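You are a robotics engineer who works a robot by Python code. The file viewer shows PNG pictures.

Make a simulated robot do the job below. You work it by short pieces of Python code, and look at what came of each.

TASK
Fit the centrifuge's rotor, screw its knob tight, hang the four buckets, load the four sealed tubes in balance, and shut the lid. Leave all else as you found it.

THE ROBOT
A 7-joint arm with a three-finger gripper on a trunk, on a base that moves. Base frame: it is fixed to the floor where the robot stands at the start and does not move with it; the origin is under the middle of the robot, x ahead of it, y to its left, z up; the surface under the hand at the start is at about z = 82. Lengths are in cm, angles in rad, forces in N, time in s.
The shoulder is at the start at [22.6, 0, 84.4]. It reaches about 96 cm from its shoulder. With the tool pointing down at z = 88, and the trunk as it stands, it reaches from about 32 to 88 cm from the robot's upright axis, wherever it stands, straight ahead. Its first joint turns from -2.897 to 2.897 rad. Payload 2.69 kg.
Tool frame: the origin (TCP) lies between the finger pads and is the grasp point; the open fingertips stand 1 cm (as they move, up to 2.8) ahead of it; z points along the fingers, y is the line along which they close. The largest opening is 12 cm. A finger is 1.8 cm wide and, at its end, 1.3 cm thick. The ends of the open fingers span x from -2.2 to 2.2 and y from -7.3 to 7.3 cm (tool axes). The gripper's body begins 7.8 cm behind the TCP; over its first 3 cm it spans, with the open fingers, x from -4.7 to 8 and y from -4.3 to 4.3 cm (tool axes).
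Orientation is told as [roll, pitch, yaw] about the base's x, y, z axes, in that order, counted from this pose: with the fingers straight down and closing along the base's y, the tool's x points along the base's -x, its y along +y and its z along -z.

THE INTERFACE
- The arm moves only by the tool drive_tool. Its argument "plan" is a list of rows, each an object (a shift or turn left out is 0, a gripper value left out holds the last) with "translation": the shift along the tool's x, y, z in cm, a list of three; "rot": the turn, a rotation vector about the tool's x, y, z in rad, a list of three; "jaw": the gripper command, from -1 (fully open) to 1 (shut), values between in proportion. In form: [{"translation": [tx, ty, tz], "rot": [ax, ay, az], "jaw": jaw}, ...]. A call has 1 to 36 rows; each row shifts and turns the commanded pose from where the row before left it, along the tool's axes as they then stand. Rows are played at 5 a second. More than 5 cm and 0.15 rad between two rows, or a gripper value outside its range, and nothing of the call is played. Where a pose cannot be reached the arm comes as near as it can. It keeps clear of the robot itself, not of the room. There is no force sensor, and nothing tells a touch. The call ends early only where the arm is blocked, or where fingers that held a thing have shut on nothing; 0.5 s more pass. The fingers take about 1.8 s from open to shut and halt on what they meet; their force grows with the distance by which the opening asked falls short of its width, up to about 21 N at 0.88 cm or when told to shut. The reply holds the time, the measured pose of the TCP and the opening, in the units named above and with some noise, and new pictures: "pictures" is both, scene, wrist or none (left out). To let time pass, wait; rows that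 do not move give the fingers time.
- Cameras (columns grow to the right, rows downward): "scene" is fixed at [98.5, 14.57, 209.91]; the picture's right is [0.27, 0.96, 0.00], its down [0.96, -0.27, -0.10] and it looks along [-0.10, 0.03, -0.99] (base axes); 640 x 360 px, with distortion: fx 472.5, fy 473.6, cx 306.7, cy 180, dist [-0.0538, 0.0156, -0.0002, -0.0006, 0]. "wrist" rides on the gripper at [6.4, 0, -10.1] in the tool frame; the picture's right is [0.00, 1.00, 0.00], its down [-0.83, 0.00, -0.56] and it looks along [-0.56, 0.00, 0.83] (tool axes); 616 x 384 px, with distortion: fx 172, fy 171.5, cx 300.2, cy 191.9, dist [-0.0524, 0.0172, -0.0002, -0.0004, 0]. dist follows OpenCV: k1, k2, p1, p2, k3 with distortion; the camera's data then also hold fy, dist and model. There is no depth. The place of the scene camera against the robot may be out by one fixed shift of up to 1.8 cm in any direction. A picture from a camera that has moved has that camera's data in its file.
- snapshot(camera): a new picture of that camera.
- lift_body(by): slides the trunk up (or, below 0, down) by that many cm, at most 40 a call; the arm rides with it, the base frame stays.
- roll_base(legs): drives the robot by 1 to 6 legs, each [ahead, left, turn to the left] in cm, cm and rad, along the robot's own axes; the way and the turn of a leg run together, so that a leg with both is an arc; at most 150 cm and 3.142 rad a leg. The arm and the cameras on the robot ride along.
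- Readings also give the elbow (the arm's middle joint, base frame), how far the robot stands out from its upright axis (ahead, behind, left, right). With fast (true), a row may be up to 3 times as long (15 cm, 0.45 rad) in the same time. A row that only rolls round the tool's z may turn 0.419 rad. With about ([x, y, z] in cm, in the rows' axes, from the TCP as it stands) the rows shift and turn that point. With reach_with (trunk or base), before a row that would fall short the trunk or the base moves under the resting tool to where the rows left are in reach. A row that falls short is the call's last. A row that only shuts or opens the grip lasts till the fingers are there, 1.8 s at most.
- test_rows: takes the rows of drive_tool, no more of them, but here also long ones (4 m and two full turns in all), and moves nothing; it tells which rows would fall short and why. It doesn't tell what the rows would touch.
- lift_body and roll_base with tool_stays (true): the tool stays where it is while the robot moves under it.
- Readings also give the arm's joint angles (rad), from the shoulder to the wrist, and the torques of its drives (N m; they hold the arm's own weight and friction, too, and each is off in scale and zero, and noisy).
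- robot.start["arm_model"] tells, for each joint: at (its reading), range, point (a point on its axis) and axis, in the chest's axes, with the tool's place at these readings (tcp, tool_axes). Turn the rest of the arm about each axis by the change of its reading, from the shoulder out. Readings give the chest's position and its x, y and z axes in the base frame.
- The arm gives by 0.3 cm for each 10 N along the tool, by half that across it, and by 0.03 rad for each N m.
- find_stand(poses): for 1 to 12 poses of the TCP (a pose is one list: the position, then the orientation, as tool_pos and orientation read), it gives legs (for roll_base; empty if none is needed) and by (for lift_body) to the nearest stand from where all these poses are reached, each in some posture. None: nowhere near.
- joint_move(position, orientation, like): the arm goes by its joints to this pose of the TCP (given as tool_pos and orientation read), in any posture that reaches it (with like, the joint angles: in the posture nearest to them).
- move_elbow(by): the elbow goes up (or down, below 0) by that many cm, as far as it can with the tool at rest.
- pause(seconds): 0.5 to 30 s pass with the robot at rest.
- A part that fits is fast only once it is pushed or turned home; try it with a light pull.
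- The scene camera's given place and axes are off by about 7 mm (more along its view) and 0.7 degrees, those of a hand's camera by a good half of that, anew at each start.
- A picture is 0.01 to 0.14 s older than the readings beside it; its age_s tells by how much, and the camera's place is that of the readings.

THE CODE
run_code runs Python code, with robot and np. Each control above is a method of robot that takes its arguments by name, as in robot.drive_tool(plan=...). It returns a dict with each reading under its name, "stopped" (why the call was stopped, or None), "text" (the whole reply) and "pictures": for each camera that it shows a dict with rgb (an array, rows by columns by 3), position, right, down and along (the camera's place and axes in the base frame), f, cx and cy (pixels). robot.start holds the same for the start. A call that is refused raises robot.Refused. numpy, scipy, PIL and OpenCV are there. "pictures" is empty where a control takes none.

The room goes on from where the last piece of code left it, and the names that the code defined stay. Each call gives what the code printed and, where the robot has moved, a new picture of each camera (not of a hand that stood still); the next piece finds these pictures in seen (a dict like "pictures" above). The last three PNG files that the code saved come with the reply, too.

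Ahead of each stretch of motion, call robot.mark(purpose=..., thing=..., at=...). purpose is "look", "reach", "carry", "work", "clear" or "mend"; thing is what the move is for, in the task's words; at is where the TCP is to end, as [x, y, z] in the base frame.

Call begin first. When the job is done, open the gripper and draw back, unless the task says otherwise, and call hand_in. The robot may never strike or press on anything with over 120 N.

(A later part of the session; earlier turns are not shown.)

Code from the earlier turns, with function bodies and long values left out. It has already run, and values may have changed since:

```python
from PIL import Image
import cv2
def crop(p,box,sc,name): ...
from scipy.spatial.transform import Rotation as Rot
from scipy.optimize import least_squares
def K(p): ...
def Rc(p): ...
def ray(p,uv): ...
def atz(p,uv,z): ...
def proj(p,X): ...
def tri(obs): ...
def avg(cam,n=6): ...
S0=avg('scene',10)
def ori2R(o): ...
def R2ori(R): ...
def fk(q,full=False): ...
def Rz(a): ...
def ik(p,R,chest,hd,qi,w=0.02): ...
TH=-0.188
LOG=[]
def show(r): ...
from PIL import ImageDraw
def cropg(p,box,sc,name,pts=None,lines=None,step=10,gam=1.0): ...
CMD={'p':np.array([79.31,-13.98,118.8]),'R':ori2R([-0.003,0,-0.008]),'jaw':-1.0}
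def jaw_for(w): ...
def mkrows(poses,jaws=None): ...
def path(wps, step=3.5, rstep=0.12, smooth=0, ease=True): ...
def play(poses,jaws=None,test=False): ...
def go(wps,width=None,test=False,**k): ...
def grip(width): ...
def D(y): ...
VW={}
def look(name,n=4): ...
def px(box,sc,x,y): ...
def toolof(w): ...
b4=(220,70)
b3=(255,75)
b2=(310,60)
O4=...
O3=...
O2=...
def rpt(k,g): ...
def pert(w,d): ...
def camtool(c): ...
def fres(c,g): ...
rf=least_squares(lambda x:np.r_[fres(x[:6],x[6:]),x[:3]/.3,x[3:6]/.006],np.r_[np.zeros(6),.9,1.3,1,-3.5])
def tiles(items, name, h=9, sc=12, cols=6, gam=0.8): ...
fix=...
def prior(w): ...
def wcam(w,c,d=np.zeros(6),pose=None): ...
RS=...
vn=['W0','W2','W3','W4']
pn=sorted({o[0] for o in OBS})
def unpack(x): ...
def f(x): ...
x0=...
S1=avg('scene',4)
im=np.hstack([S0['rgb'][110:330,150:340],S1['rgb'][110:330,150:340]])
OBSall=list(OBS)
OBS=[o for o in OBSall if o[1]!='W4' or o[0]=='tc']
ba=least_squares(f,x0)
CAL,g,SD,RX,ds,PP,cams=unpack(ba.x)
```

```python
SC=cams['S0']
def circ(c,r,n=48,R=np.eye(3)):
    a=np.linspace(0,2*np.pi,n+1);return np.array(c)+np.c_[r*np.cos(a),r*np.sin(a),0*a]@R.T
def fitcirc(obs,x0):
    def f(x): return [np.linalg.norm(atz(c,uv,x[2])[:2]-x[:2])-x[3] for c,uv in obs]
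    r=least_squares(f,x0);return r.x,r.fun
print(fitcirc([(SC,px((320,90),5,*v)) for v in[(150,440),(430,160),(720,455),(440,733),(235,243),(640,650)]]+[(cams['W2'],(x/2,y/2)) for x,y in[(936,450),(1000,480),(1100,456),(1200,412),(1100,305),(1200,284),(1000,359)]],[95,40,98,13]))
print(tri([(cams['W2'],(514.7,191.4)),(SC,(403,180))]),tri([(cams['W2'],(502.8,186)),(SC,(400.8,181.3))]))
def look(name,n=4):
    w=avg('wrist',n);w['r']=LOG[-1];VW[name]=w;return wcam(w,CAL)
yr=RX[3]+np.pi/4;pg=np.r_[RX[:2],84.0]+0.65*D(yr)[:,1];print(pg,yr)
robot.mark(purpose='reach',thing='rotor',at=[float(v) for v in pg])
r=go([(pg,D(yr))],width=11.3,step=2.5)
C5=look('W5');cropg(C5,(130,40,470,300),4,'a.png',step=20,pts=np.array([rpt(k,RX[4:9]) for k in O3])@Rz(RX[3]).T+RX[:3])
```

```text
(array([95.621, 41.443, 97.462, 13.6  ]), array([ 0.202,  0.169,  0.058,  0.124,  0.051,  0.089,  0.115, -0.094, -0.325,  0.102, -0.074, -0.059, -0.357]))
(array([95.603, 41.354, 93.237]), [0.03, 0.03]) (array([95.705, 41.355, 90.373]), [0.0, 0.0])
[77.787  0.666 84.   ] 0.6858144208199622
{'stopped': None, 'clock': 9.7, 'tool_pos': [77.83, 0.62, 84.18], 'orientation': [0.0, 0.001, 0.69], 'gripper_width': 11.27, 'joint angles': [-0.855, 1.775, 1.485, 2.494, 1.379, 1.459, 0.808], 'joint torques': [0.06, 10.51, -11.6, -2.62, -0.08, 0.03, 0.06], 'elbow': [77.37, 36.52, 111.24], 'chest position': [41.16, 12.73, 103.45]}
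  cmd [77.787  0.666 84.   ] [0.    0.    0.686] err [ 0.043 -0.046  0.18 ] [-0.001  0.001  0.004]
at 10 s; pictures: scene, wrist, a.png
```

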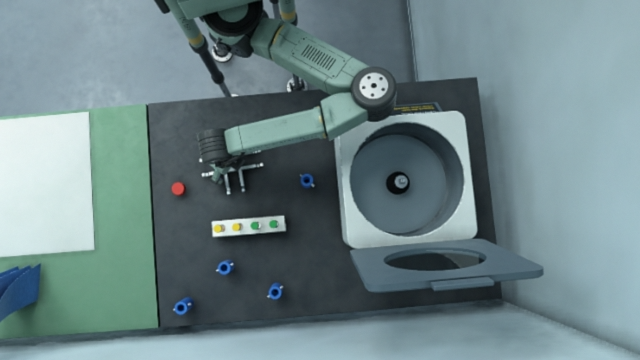

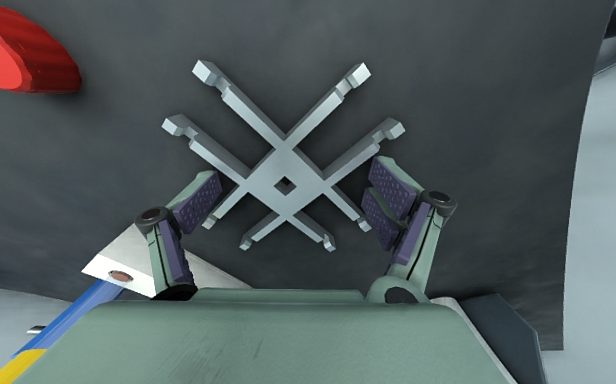

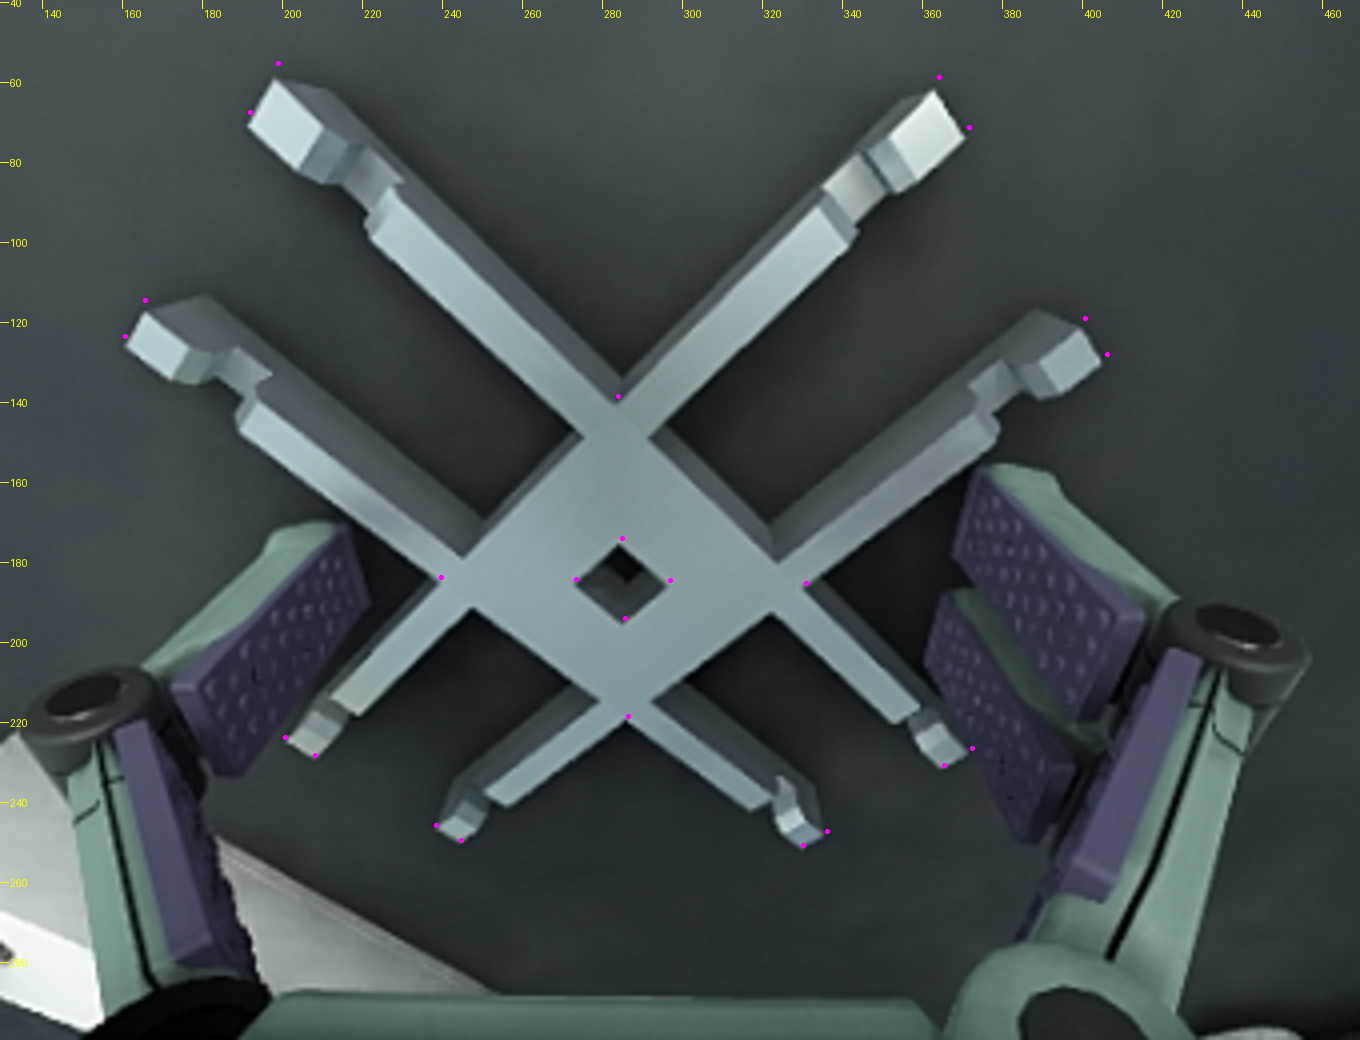

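```python
b5=(130,40)
O5={('h',-1,-1):(619,544),('h',-1,1):(668,585),('h',1,1):(622,625),('h',1,-1):(574,584),
('c',-1,-1):(617,404),('c',-1,1):(803,587),('c',1,1):(626,718),('c',1,-1):(440,582),
('ao',-1,-1):(934,88),('ai',-1,-1):(966,138),('ai',-1,1):(1082,327),('ao',-1,1):(1102,362),('bo',-1,1):(969,751),('bi',-1,1):(942,769),('bi',1,1):(824,833),('bo',1,1):(801,849),
('ao',1,1):(461,843),('ai',1,1):(436,828),('ai',1,-1):(315,759),('ao',1,-1):(286,740),('bo',1,-1):(125,346),('bi',1,-1):(145,311),('bi',-1,-1):(247,125),('bo',-1,-1):(274,78)}
RS['W5']=(O5,b5,4);nv=len(vn);x0=np.r_[ba.x[:25+6*nv],np.zeros(6),ba.x[25+6*nv:]];vn.append('W5')
ba=least_squares(f,x0);CAL,g,SD,RX,ds,PP,cams=unpack(ba.x);SC=cams['S0']
print(CAL,g,SD,RX,ds,PP,np.sqrt(np.mean(ba.fun**2)),sep='\n')
c=cams['W5'];print('rotor in tool',c['tR'].T@(RX[:3]-c['tp']),R2ori(c['tR']))
def onplane(c,uv,p0,n):
    o,d=ray(c,uv);return o+d*((np.array(p0)-o)@n)/(d@n)
ct=camtool(CAL)
for v,sy in[((349,527),-1),((372,600),-1),((975,467),1),((923,658),1)]: print('tip',onplane(ct,px(b5,4,*v),[0,sy*11.27/2,0],np.array([0,1.,0])))
Rr=Rz(RX[3])
for v in[(145,311),(189,346),(213,353),(237,347),(273,374),(252,388),(259,400),(208,294)]:
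    print('notch',Rr.T@(onplane(c,px(b5,4,*v),RX[:3]+Rr@[RX[6],0,0],Rr[:,0])-RX[:3]))
for v in[(1082,327),(1039,361),(1020,367),(1003,360),(967,386),(983,400),(976,414),(1038,308)]:
    print('notch2',Rr.T@(onplane(c,px(b5,4,*v),RX[:3]+Rr@[0,RX[6],0],Rr[:,1])-RX[:3]))
```

```text
[ 0.174  0.464  0.201  0.001  0.005 -0.014]
[ 0.871  1.274  0.991 -3.67 ]
[ 0.657  0.432 -0.201  0.002 -0.012  0.002]
[78.279  0.184 83.274 -0.099  0.615  2.38   1.644  8.348  0.002]
[[ 0.029 -0.005 -0.028 -0.     0.001 -0.001]
 [ 0.009 -0.015  0.014 -0.    -0.001  0.   ]
 [ 0.029  0.051  0.057  0.001 -0.    -0.   ]
 [-0.013 -0.007 -0.044  0.    -0.     0.001]
 [-0.056 -0.025  0.002  0.001 -0.002 -0.001]]
{'b1': array([88.798, 18.434, 89.182]), 'b2': array([104.673,  -7.7  ,  89.149]), 'b3': array([114.004,   3.135,  89.093]), 'b4': array([111.429, -20.789,  88.966]), 'knob': array([ 81.387, -15.366,  83.559]), 'pc': array([ 91.122, -41.839,  81.755]), 'rk1': array([92.273, -8.404, 85.712]), 'rk2': array([96.387, -9.202, 85.42 ]), 'tc': array([73.049, 72.256, 81.73 ])}
0.6196632289537155
rotor in tool [-0.138 -0.591  0.913] [-0.001 -0.001  0.69 ]
tip [ 0.776 -5.635  1.358]
tip [-0.897 -5.635  1.46 ]
tip [2.102 5.635 1.383]
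tip [-2.207  5.635  1.497]
notch [ 1.644 -8.335  0.005]
notch [ 1.644 -7.622  0.024]
notch [ 1.644 -7.387 -0.24 ]
notch [ 1.644 -7.327 -0.838]
notch [ 1.644 -6.686 -0.88 ]
notch [ 1.644 -6.648 -0.134]
notch [ 1.644 -6.438  0.017]
notch [ 1.644 -8.319 -1.605]
notch2 [-8.353  1.644  0.042]
notch2 [-7.62   1.644  0.053]
notch2 [-7.398  1.644 -0.186]
notch2 [-7.35   1.644 -0.769]
notch2 [-6.689  1.644 -0.851]
notch2 [-6.677  1.644 -0.076]
notch2 [-6.451  1.644  0.156]
notch2 [-8.356  1.644 -1.504]
at 10 s; pictures: none, as the robot has not moved
```

```python
p=CMD['p']+CMD['R']@np.array([-0.1,0.03,0.2])
r=play([(p,CMD['R']),(p,CMD['R'])],[1,1])
C6=look('W6')
robot.mark(purpose='carry',thing='rotor',at=[95.3,41.9,92.8])
r=go([(p+[0,0,6],CMD['R']),(p+[1.5,3.5,14],CMD['R'])],step=3,smooth=0.8)
C7=look('W7');cropg(C7,(130,40,470,300),4,'a.png',step=20)
```

```text
{'stopped': None, 'clock': 10.8, 'tool_pos': [77.85, 0.65, 84.0], 'orientation': [0.0, 0.0, 0.687], 'gripper_width': 9.74, 'joint angles': [-0.859, 1.773, 1.491, 2.496, 1.386, 1.457, 0.813], 'joint torques': [0.22, 10.35, -11.21, -2.74, -0.02, 0.06, 0.07], 'elbow': [77.11, 36.76, 110.97], 'chest position': [41.16, 12.73, 103.45]}
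  cmd [77.845  0.753 83.8  ] [0.    0.    0.686] err [ 0.005 -0.103  0.2  ] [-0.    -0.     0.001]
{'stopped': None, 'clock': 12.4, 'tool_pos': [79.27, 4.1, 97.95], 'orientation': [0.0, 0.0, 0.686], 'gripper_width': 9.74, 'joint angles': [-0.991, 1.861, 1.086, 2.342, 1.023, 1.691, 0.991], 'joint torques': [0.98, 10.6, -11.34, -7.12, 0.0, 0.08, 0.0], 'elbow': [72.6, 38.71, 115.01], 'chest position': [41.16, 12.73, 103.45]}
  cmd [79.345  4.253 97.8  ] [0.    0.    0.686] err [-0.075 -0.153  0.15 ] [-0. -0.  0.]
at 12 s; pictures: scene, wrist, a.png
```

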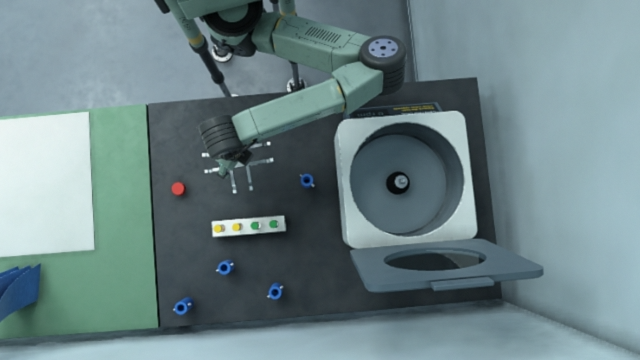

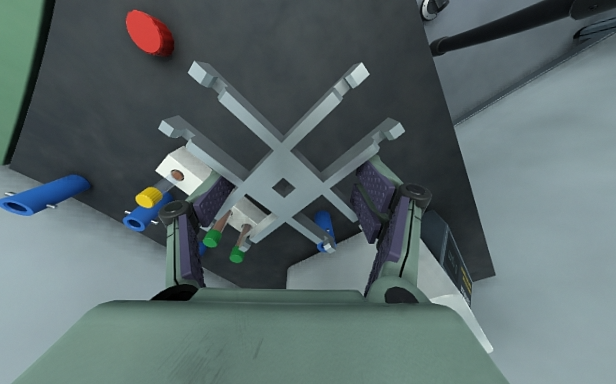

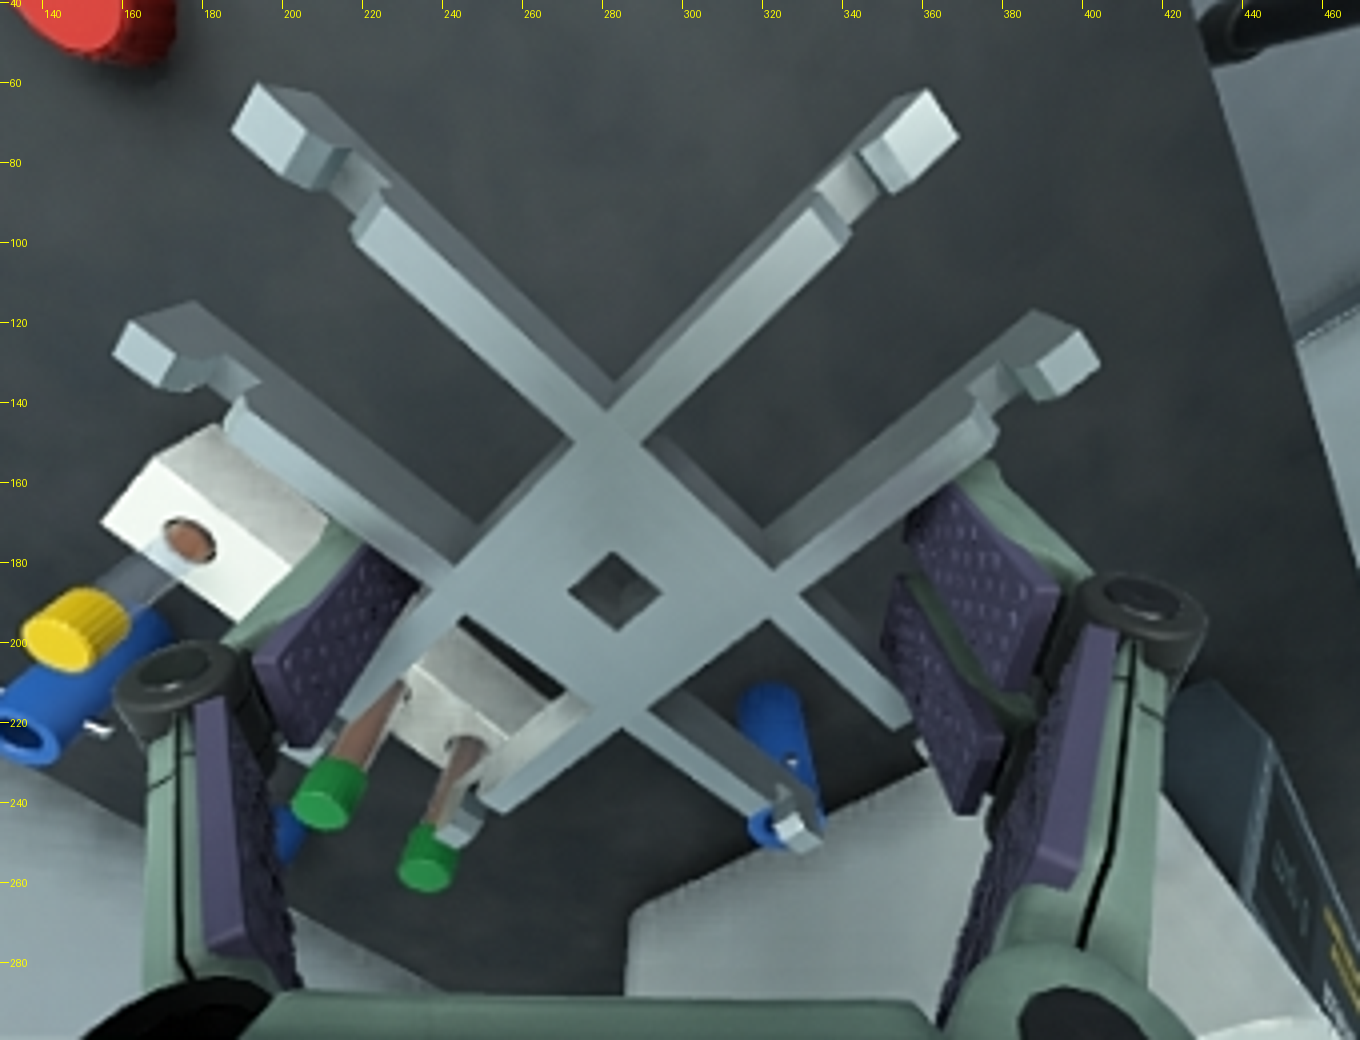

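```python
O7={('h',-1,-1):(612,550),('h',-1,1):(663,592),('h',1,1):(616,632),('h',1,-1):(567,591),
('c',-1,-1):(608,412),('c',-1,1):(799,594),('c',1,1):(621,727),('c',1,-1):(430,590),
('ao',-1,-1):(927,87),('ai',-1,-1):(961,137),('ai',-1,1):(1080,329),('ao',-1,1):(1101,364),('bi',1,1):(823,839),('bo',1,1):(799,856),
('bo',1,-1):(111,353),('bi',1,-1):(131,319),('bi',-1,-1):(230,130),('bo',-1,-1):(258,82)}
def fitrotor(c,O,b,sc,p0,Rg,free=True):
    X=np.array([rpt(k,RX[4:9]) for k in O]);uv=np.array([px(b,sc,*v) for v in O.values()])
    def ff(x): return np.r_[(proj(c,X@(Rot.from_rotvec(x[3:]).as_matrix()@Rg).T+x[:3])-uv).ravel(),x[3:5]*(0 if free else 1e3)]
    r=least_squares(ff,np.r_[p0,0,0,0]);print('fit',r.x,np.sqrt(np.mean(r.fun**2)));return r.x[:3],Rot.from_rotvec(r.x[3:]).as_matrix()@Rg
rp,rR=fitrotor(camtool(CAL),O7,b5,4,[0,-.6,.7],D(np.pi/4).T)
r=go([([82,13,103.5],D(0.66)),([88.9,30.8,103.5],D(0.6))],smooth=1.5)
C8=look('W8');SP=np.array([95.7,41.38,90.4])
u,v=proj(C8,SP+[0,0,1])[0].astype(int);cropg(C8,(u-30,v-30,u+30,v+30),16,'a.png',gam=0.7)
```

```text
fit [-0.175 -0.696  0.722 -0.004  0.002 -0.002] 0.2594764494169779
{'stopped': None, 'clock': 15.4, 'tool_pos': [88.86, 30.68, 103.8], 'orientation': [-0.002, 0.001, 0.599], 'gripper_width': 9.74, 'joint angles': [-1.477, 1.899, 1.155, 1.878, 1.115, 1.84, 1.998], 'joint torques': [0.81, 13.83, -14.52, -5.36, -0.1, 0.11, -0.01], 'elbow': [57.94, 45.71, 116.42], 'chest position': [41.21, 12.72, 103.3]}
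  cmd [ 88.9  30.8 103.5] [0.  0.  0.6] err [-0.04 -0.12  0.3 ] [-0.002 -0.    -0.001]
at 15 s; pictures: scene, wrist, a.png
```

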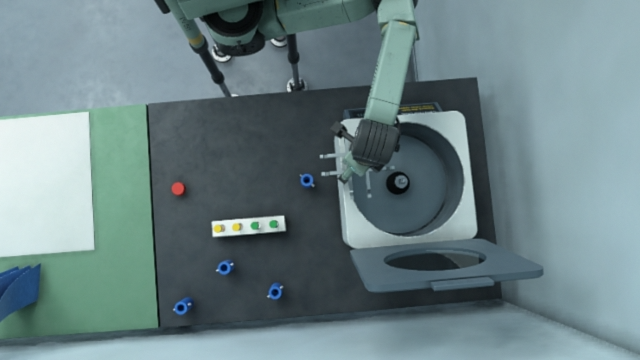

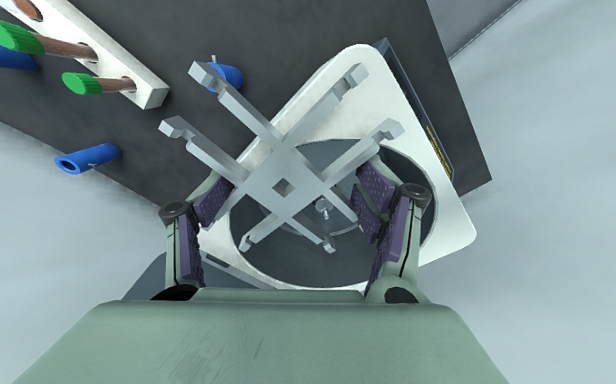

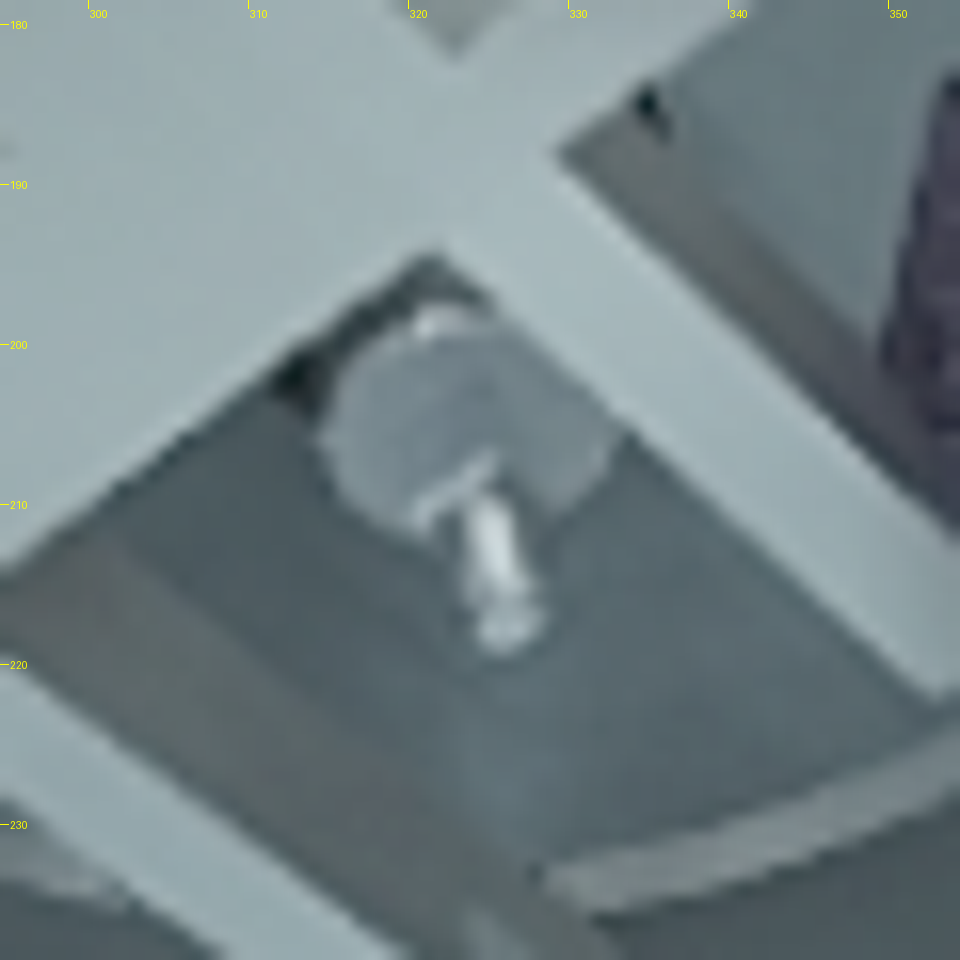

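```python
print(tri([(cams['W2'],(514.7,191.4)),(SC,(403,180)),(C8,(326.1,217.6))]),tri([(cams['W2'],(502.8,186)),(SC,(400.8,181.3)),(C8,(323.8,205.4))]))
R=D(0.6);p=SP-R@np.array([rp[0]+0.5,rp[1]+2.76,0]);p[2]=96.8;print(p)
r=go([([p[0]-1,p[1]-0.3,102.5],R),(p,R)],smooth=0.6,step=2.5)
C9=look('W9',8)
u,v=proj(C9,SP+[0,0,1])[0].astype(int);cropg(C9,(u-30,v-30,u+30,v+30),16,'a.png',gam=0.7)
```

```text
(array([95.734, 41.315, 93.359]), [0.13, 0.06, 0.16]) (array([95.799, 41.314, 90.387]), [0.07, 0.09, 0.15])
[97.134 39.86  96.8  ]
{'stopped': None, 'clock': 17.4, 'tool_pos': [97.12, 39.66, 96.99], 'orientation': [0.0, 0.003, 0.599], 'gripper_width': 9.74, 'joint angles': [-1.358, 1.847, 1.405, 1.56, 1.29, 1.735, 2.285], 'joint torques': [0.16, 16.87, -16.3, -3.6, 0.0, 0.07, 0.02], 'elbow': [62.27, 45.49, 113.57], 'chest position': [41.22, 12.72, 103.32]}
  cmd [97.134 39.86  96.8  ] [0.  0.  0.6] err [-0.014 -0.2    0.19 ] [-0.002  0.002 -0.001]
at 17 s; pictures: scene, wrist, a.png
```

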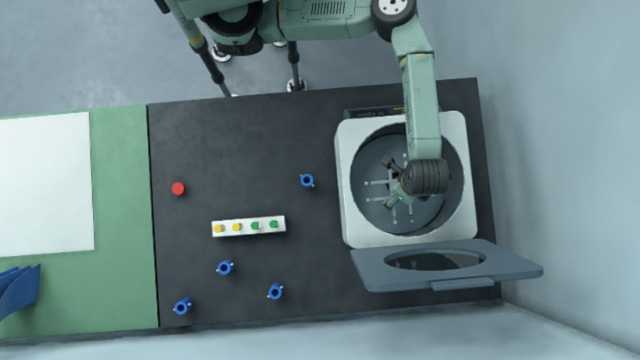

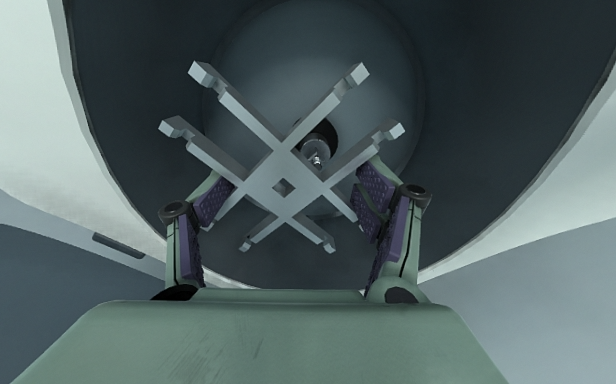

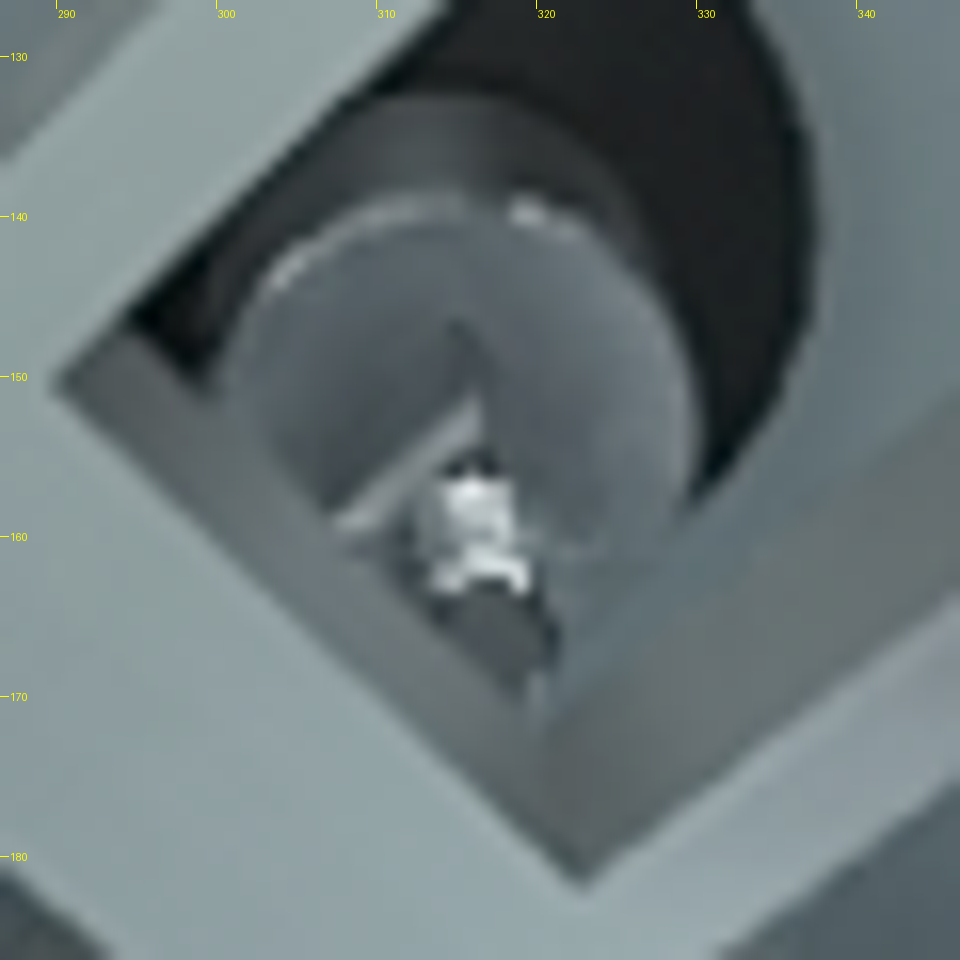

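```python
b9=(u-30,v-30);print(b9)
pts=[(215,385),(232,330),(270,272),(330,222),(400,192),(460,188),(540,198),(610,240),(665,310),(698,390),(703,450),(692,500)]
for z in(90.2,90.4):
    X=np.array([atz(C9,px(b9,16,*q),z) for q in pts]);rr=least_squares(lambda x:np.linalg.norm(X[:,:2]-x[:2],axis=1)-x[2],[95.7,41.3,1.6]);print(z,rr.x,np.abs(rr.fun).max())
print(tri([(cams['W2'],(514.7,191.4)),(C9,px(b9,16,490,645)),(C8,(326.1,217.6))]),atz(C9,px(b9,16,490,645),93.3))
a,b=atz(C9,px(b9,16,352,518),91.7),atz(C9,px(b9,16,465,417),91.7);print(a,b,np.arctan2(*(b-a)[1::-1])-np.pi)
def ortho(c,cen,z,half,res,yaw=0):
    n=int(2*half*res);g=(np.arange(n)+.5)/res-half;A,B=np.meshgrid(g,g,indexing='ij')
    X=np.c_[A.ravel(),B.ravel(),np.zeros(n*n)]@Rz(yaw).T+[cen[0],cen[1],z];uv=proj(c,X).astype(np.float32).reshape(n,n,2)
    return cv2.remap(c['rgb'],uv[...,0],uv[...,1],cv2.INTER_CUBIC)
def stretch(a,lo,hi): return np.clip((a.astype(float)-lo)*255/(hi-lo),0,255).astype(np.uint8)
def gridim(a,res,st=0.5):
    a=np.ascontiguousarray(a);n=a.shape[0]
    for k in np.arange(-30,31)*st:
        for m in np.arange(-30,31)*st:
            cv2.circle(a,(int(n/2+k*res),int(n/2+m*res)),2 if k==m==0 else 1,(255,0,0),-1)
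    return a
C9=look('W9',20)
im=np.hstack([gridim(stretch(ortho(C9,SP,91.8,2,150,TH),30,110),150),gridim(stretch(ortho(C8,SP,91.8,2,150,TH),50,140),150),gridim(stretch(ortho(SC,SP,91.8,2,150,TH),70,190),150)])
Image.fromarray(im).save('a.png')
```

```text
(np.int64(287), np.int64(127))
90.2 [95.848 41.233  1.585] 0.05480571275498769
90.4 [95.796 41.175  1.567] 0.054151527215598794
(array([95.726, 41.181, 93.456]), [0.18, 0.09, 0.09]) [95.866 41.223 93.3  ]
[96.202 40.619 91.7  ] [95.323 40.778 91.7  ] -0.17916581252565367
at 17 s; pictures: a.png
```

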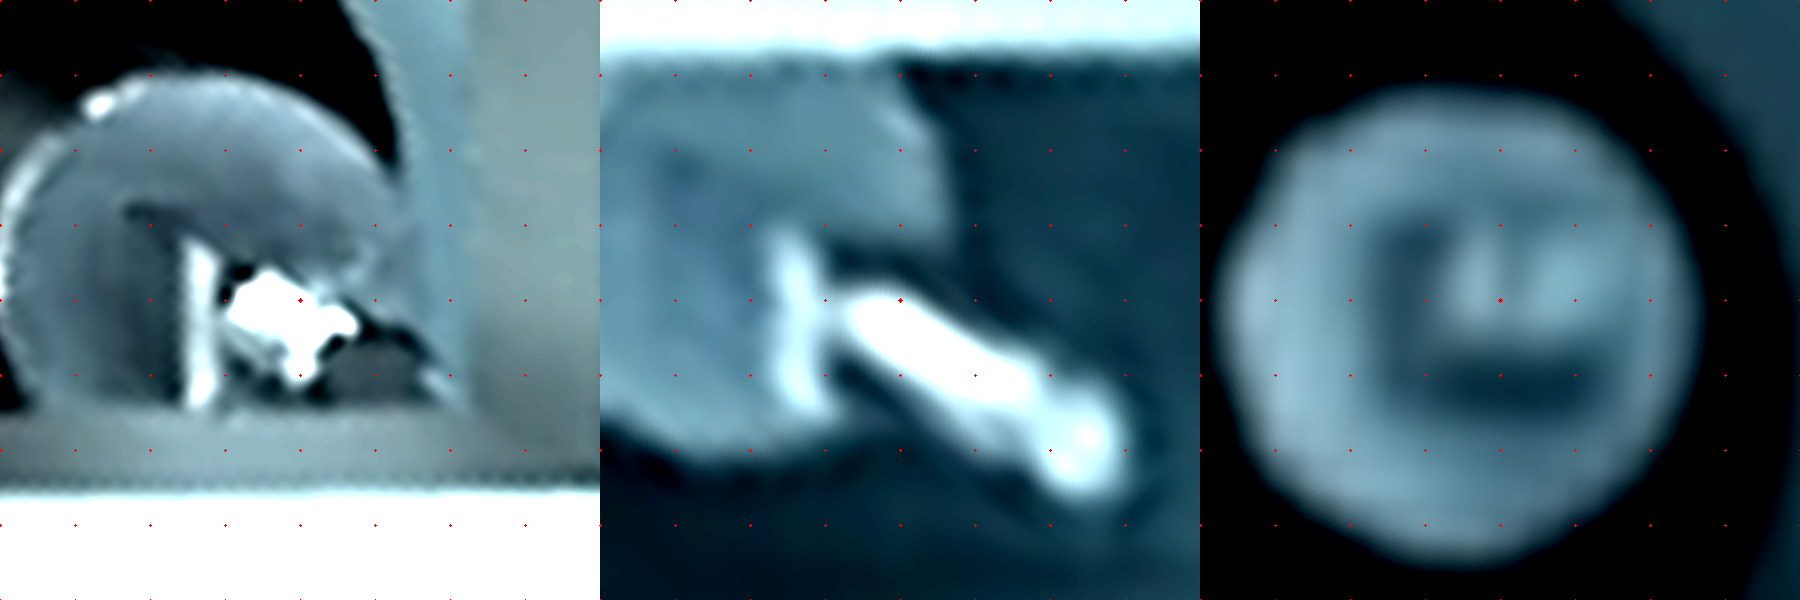

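```python
d=np.array([95.81,41.19,0])-(C9['tp']+C9['tR']@rp);d[2]=0;print(d,C9['tp'])
p1=CMD['p']+d+[0,0,-0.5];p2=p1.copy();p2[2]=CMD['p'][2]+(94.45-C9['tp'][2]);R=D(0.603)
r=play([(CMD['p']+d*0.5+[0,0,-.1],R),(p1+[0,0,.2],R),(p1,R),(p1*.67+p2*.33,R),(p1*.33+p2*.67,R),(p2,R)])
C10=look('W10',8);cropg(C10,(255,160,315,215),16,'a.png',gam=0.7)
```

```text
[-1.846  2.014  0.   ] [97.12  39.652 96.986]
{'stopped': None, 'clock': 19.0, 'tool_pos': [95.24, 41.64, 94.33], 'orientation': [-0.002, 0.001, 0.599], 'gripper_width': 9.74, 'joint angles': [-1.428, 1.806, 1.422, 1.614, 1.325, 1.705, 2.311], 'joint torques': [0.61, 17.4, -16.45, -3.14, -0.06, 0.04, -0.01], 'elbow': [59.71, 46.5, 112.13], 'chest position': [41.22, 12.73, 103.32]}
  cmd [95.288 41.874 94.264] [0.    0.    0.603] err [-0.048 -0.234  0.066] [-0.002 -0.    -0.004]
at 19 s; pictures: scene, wrist, a.png
```

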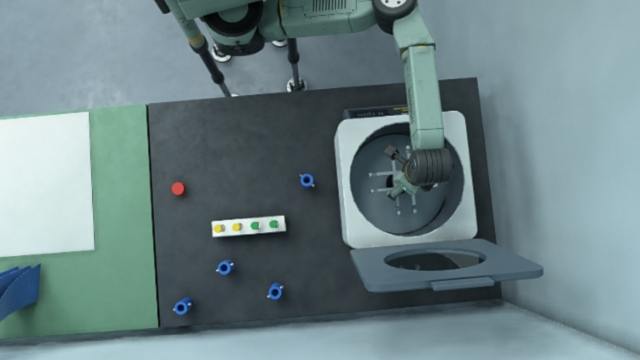

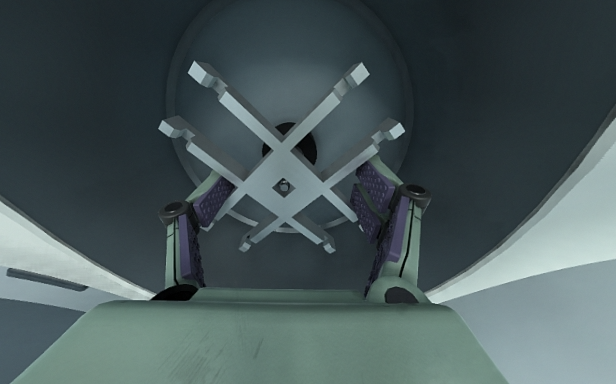

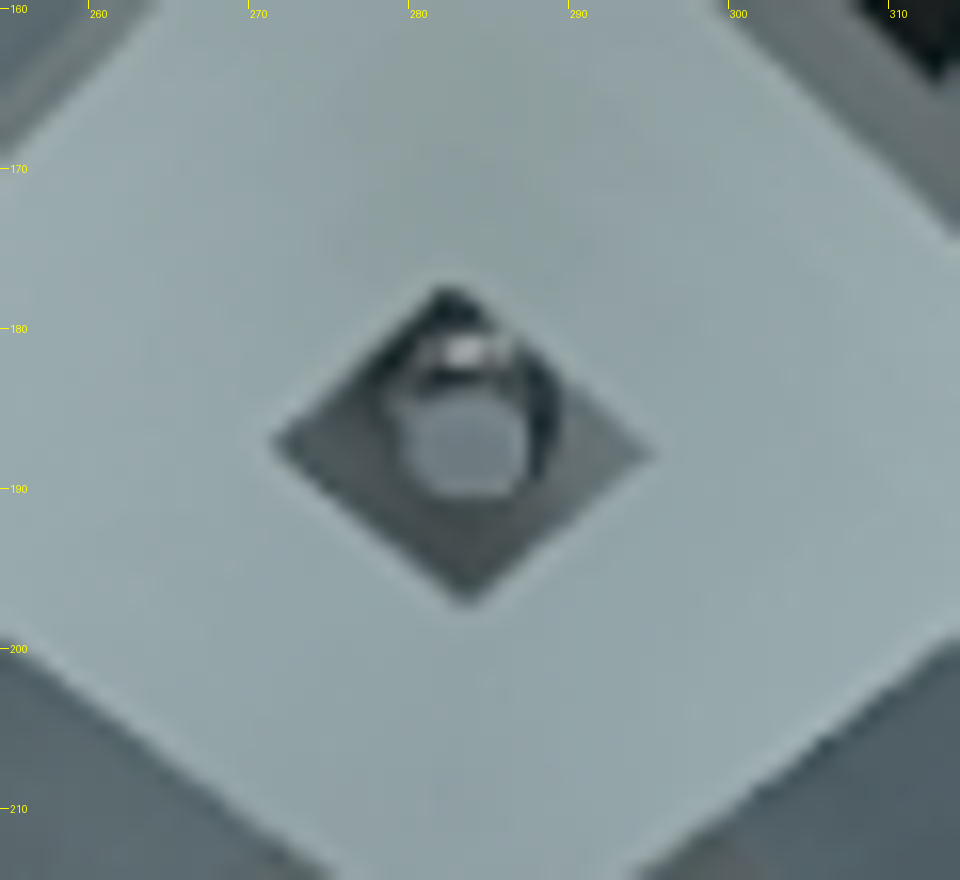

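```python
r=go([(CMD['p']+CMD['R']@np.array([-0.03,0.03,0])+[0,0,-2.0],CMD['R'])],step=0.5,ease=False)
C11=look('W11',8);cropg(C11,(130,40,470,300),4,'a.png',step=20,pts=(np.array([rpt(k,RX[4:9]) for k in O3])@rR.T+rp)@C11['tR'].T+C11['tp']);cropg(C11,(255,160,315,215),16,'b.png',gam=0.7)
```

```text
{'stopped': None, 'clock': 20.2, 'tool_pos': [95.34, 41.86, 92.4], 'orientation': [-0.001, -0.002, 0.602], 'gripper_width': 9.74, 'joint angles': [-1.431, 1.782, 1.445, 1.634, 1.351, 1.677, 2.304], 'joint torques': [1.0, 15.13, -13.65, -0.77, -1.08, 1.34, 0.04], 'elbow': [59.81, 47.02, 111.26], 'chest position': [41.23, 12.75, 103.33]}
  cmd [95.296 41.916 92.264] [0.    0.    0.603] err [ 0.044 -0.056  0.136] [ 0.    -0.002 -0.001]
at 20 s; pictures: scene, wrist, a.png, b.png
```

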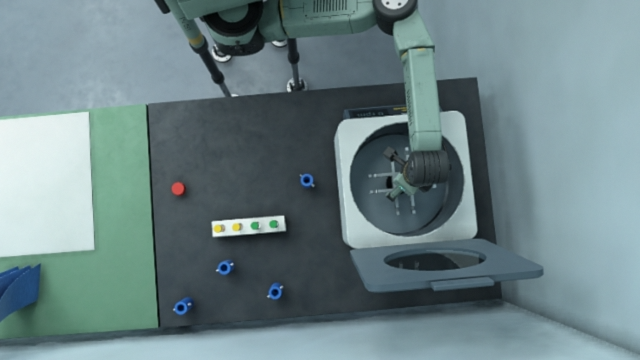

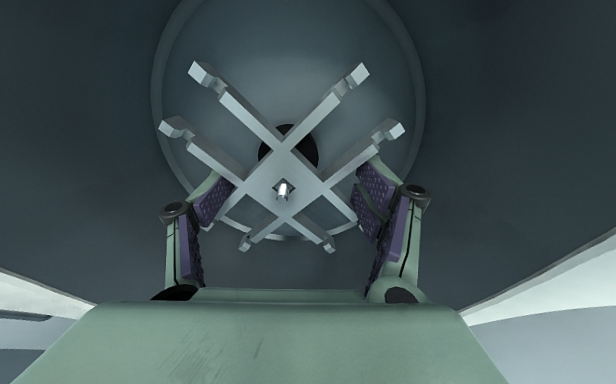

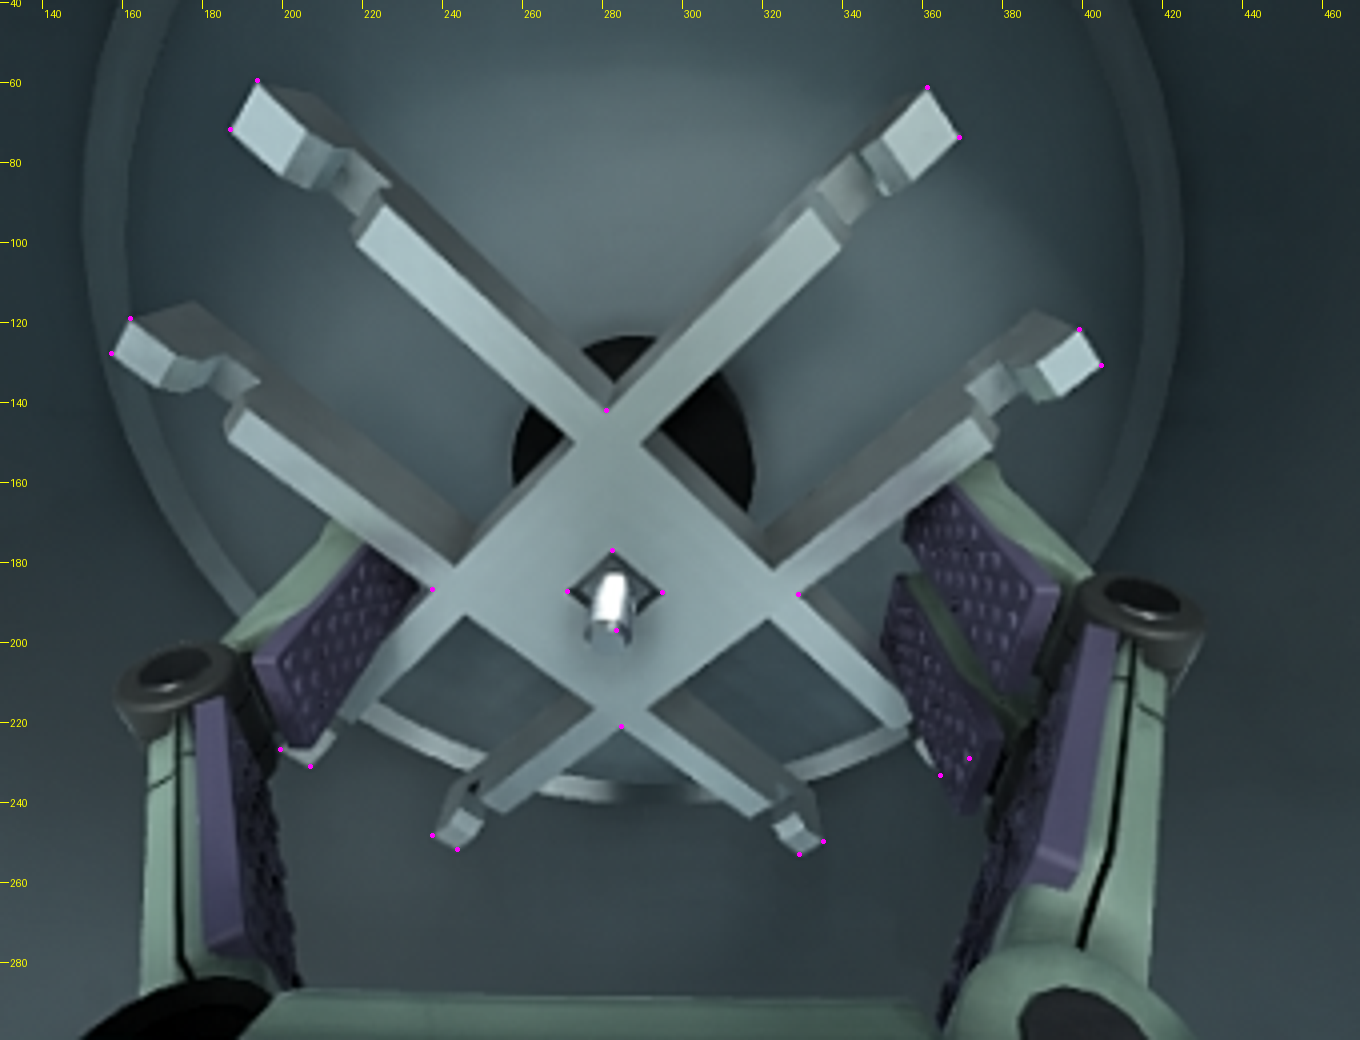

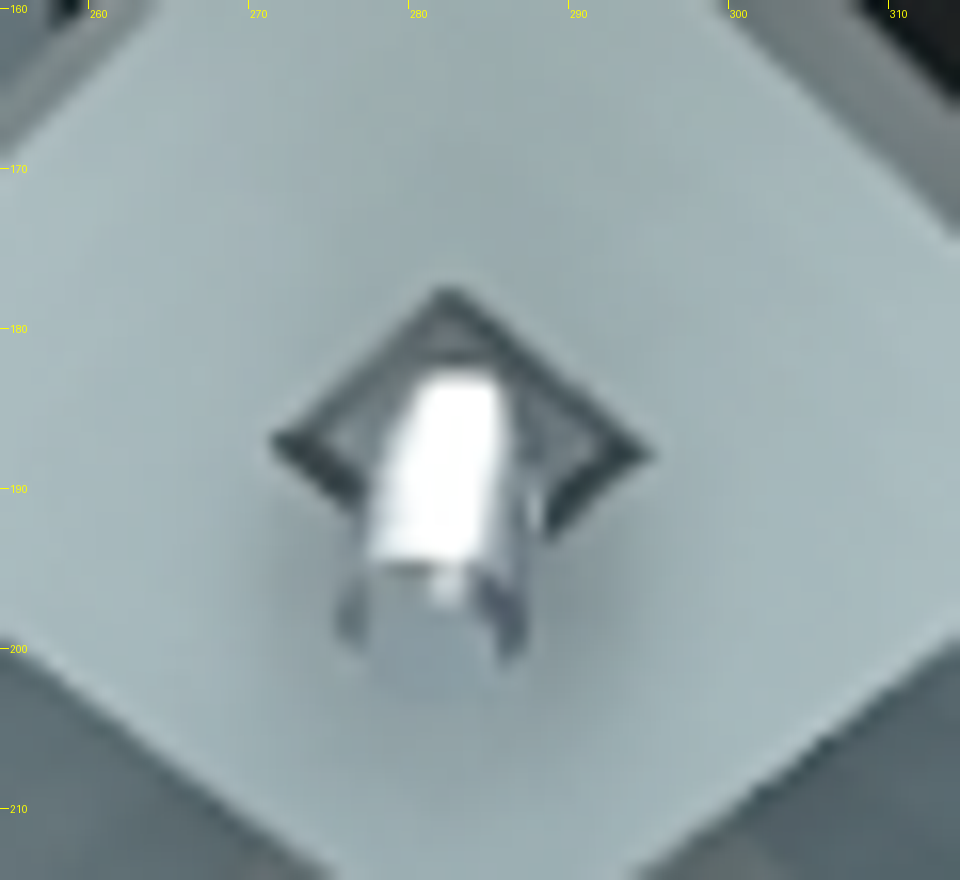

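```python
def jac(q):
    p,R=fk(q);J=np.zeros((6,7))
    for i in range(7):
        q2=np.array(q,float);q2[i]+=1e-5;p2,R2=fk(q2);J[:3,i]=(p2-p)/1e-5/100;J[3:,i]=Rot.from_matrix(R2@R.T).as_rotvec()/1e-5
    return J
def force(r,r0):
    J=jac(r['joint angles']);dt=np.array(r['joint torques'])-r0['joint torques'];w=1/np.array([.35,.35,.35,.25,.06,.06,.04])
    A=np.vstack([J.T*w[:,None],np.c_[np.zeros((3,3)),np.diag([5,5,1])]])
    return -np.linalg.lstsq(A,np.r_[dt*w,0,0,0],rcond=None)[0]
rfree=LOG[-2];print(force(LOG[-1],rfree))
r=go([(CMD['p']+[0,0,-0.3],CMD['R'])]);print(force(r,rfree))
C12=look('W12',4);cropg(C12,(255,160,315,215),16,'b.png',gam=0.7)
```

```text
[ 5.869  4.084  5.588 -0.241 -0.103  0.054]
{'stopped': None, 'clock': 20.7, 'tool_pos': [95.34, 41.86, 92.39], 'orientation': [-0.001, -0.002, 0.602], 'gripper_width': 9.74, 'joint angles': [-1.429, 1.78, 1.447, 1.63, 1.353, 1.677, 2.306], 'joint torques': [0.8, 12.9, -9.4, -0.74, -0.77, 1.02, 0.03], 'elbow': [59.78, 46.38, 111.35], 'chest position': [41.17, 12.71, 103.35]}
  cmd [95.296 41.916 91.964] [0.    0.    0.603] err [ 0.044 -0.056  0.426] [ 0.    -0.002 -0.001]
[ 4.23   2.774 14.683 -0.191 -0.121  0.04 ]
at 21 s; pictures: scene, wrist, b.png
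```

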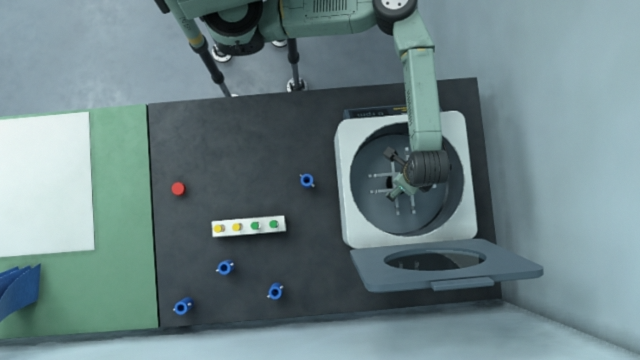

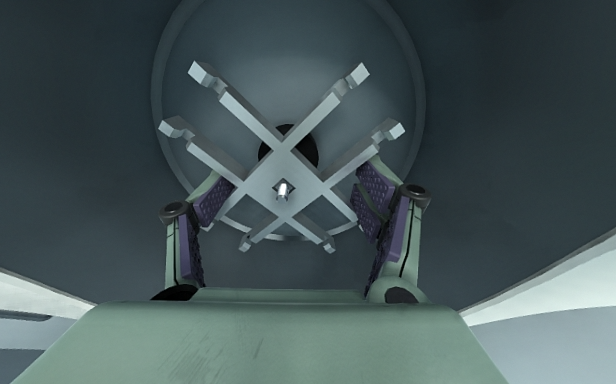

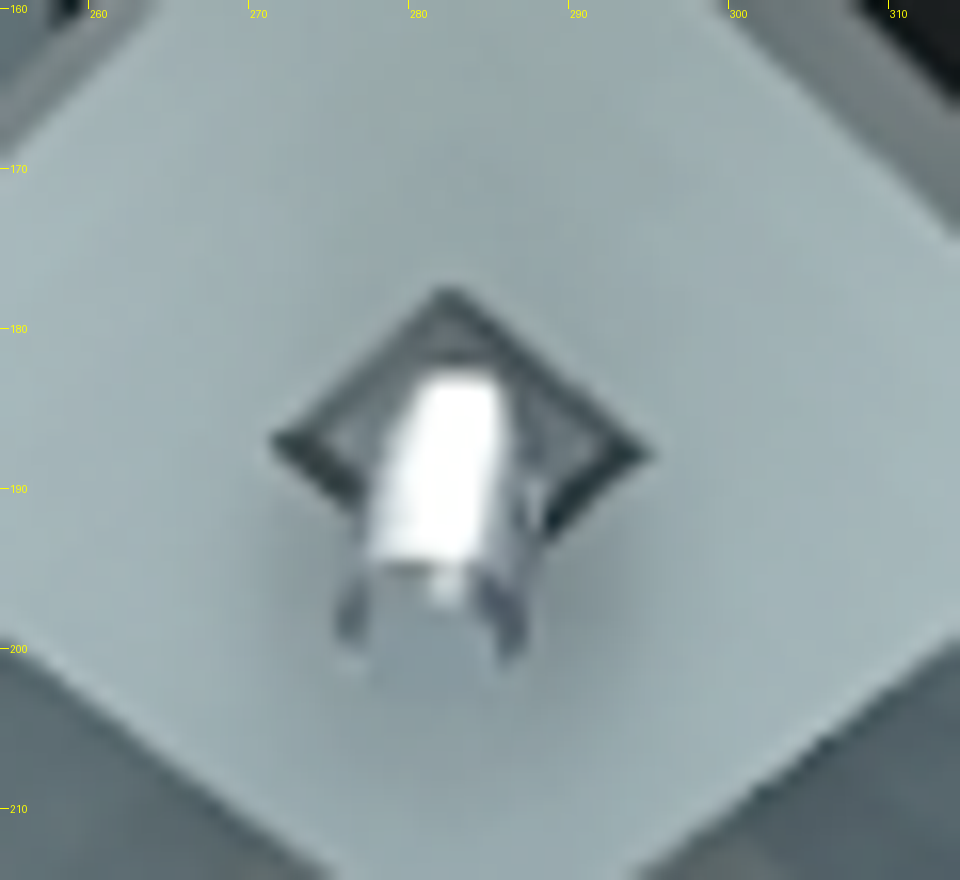

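```python
RC=C12['tp']+C12['tR']@rp;print('rotor centre',RC,Rot.from_matrix(C12['tR']@rR).as_rotvec())
robot.mark(purpose='clear',thing='rotor',at=[95.3,41.9,102])
p=CMD['p']+[0.1,0.1,0.35];R=CMD['R']
ps=[(p,R),(p,R),(p+[0,0,1.5],R),(p+[0,0,4.5],R),(p+[0,0,7.5],R),(p+[0,-.5,9.7],R)]
r=play(ps,[jaw_for(11.3)]*6)
C13=look('W13');cropg(C13,(200,60,400,220),6,'a.png',pts=np.array([rpt(k,RX[4:9]) for k in O3])@Rz(-0.185).T+RC)
robot.mark(purpose='reach',thing='knob',at=[81.4,-15.4,84.7])
r=go([([92,28,103],D(1.0)),([83,-9,99],D(2.3)),([81.4,-15.3,90],D(2.6))],width=6.5,smooth=1.5,rstep=0.14)
C14=look('W14');cropg(C14,(230,110,360,220),9,'b.png',lines=[circ(PP['knob'],1.7)])
```

```text
rotor centre [95.908 41.337 91.737] [ 0.002  0.002 -0.181]
{'stopped': None, 'clock': 22.5, 'tool_pos': [95.52, 41.35, 101.9], 'orientation': [-0.001, -0.002, 0.602], 'gripper_width': 11.33, 'joint angles': [-1.393, 1.899, 1.339, 1.511, 1.246, 1.806, 2.337], 'joint torques': [0.9, 15.89, -13.7, -4.21, -0.03, 0.17, 0.06], 'elbow': [60.82, 45.29, 115.59], 'chest position': [41.2, 12.72, 103.33]}
  cmd [ 95.396  41.516 102.014] [0.    0.    0.603] err [ 0.124 -0.166 -0.114] [ 0.    -0.002 -0.001]
{'stopped': None, 'clock': 27.1, 'tool_pos': [81.22, -15.39, 90.05], 'orientation': [-0.003, 0.001, 2.595], 'gripper_width': 6.48, 'joint angles': [-0.344, 1.864, 1.452, 2.087, 1.26, 1.529, -1.216], 'joint torques': [0.14, 12.08, -14.09, -4.58, 0.01, -0.07, 0.05], 'elbow': [84.64, 20.72, 114.21], 'chest position': [41.2, 12.72, 103.3]}
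  cmd [ 81.4 -15.3  90. ] [0.  0.  2.6] err [-0.18 -0.09  0.05] [ 0.002 -0.002 -0.005]
at 27 s; pictures: scene, wrist, a.png, b.png
```

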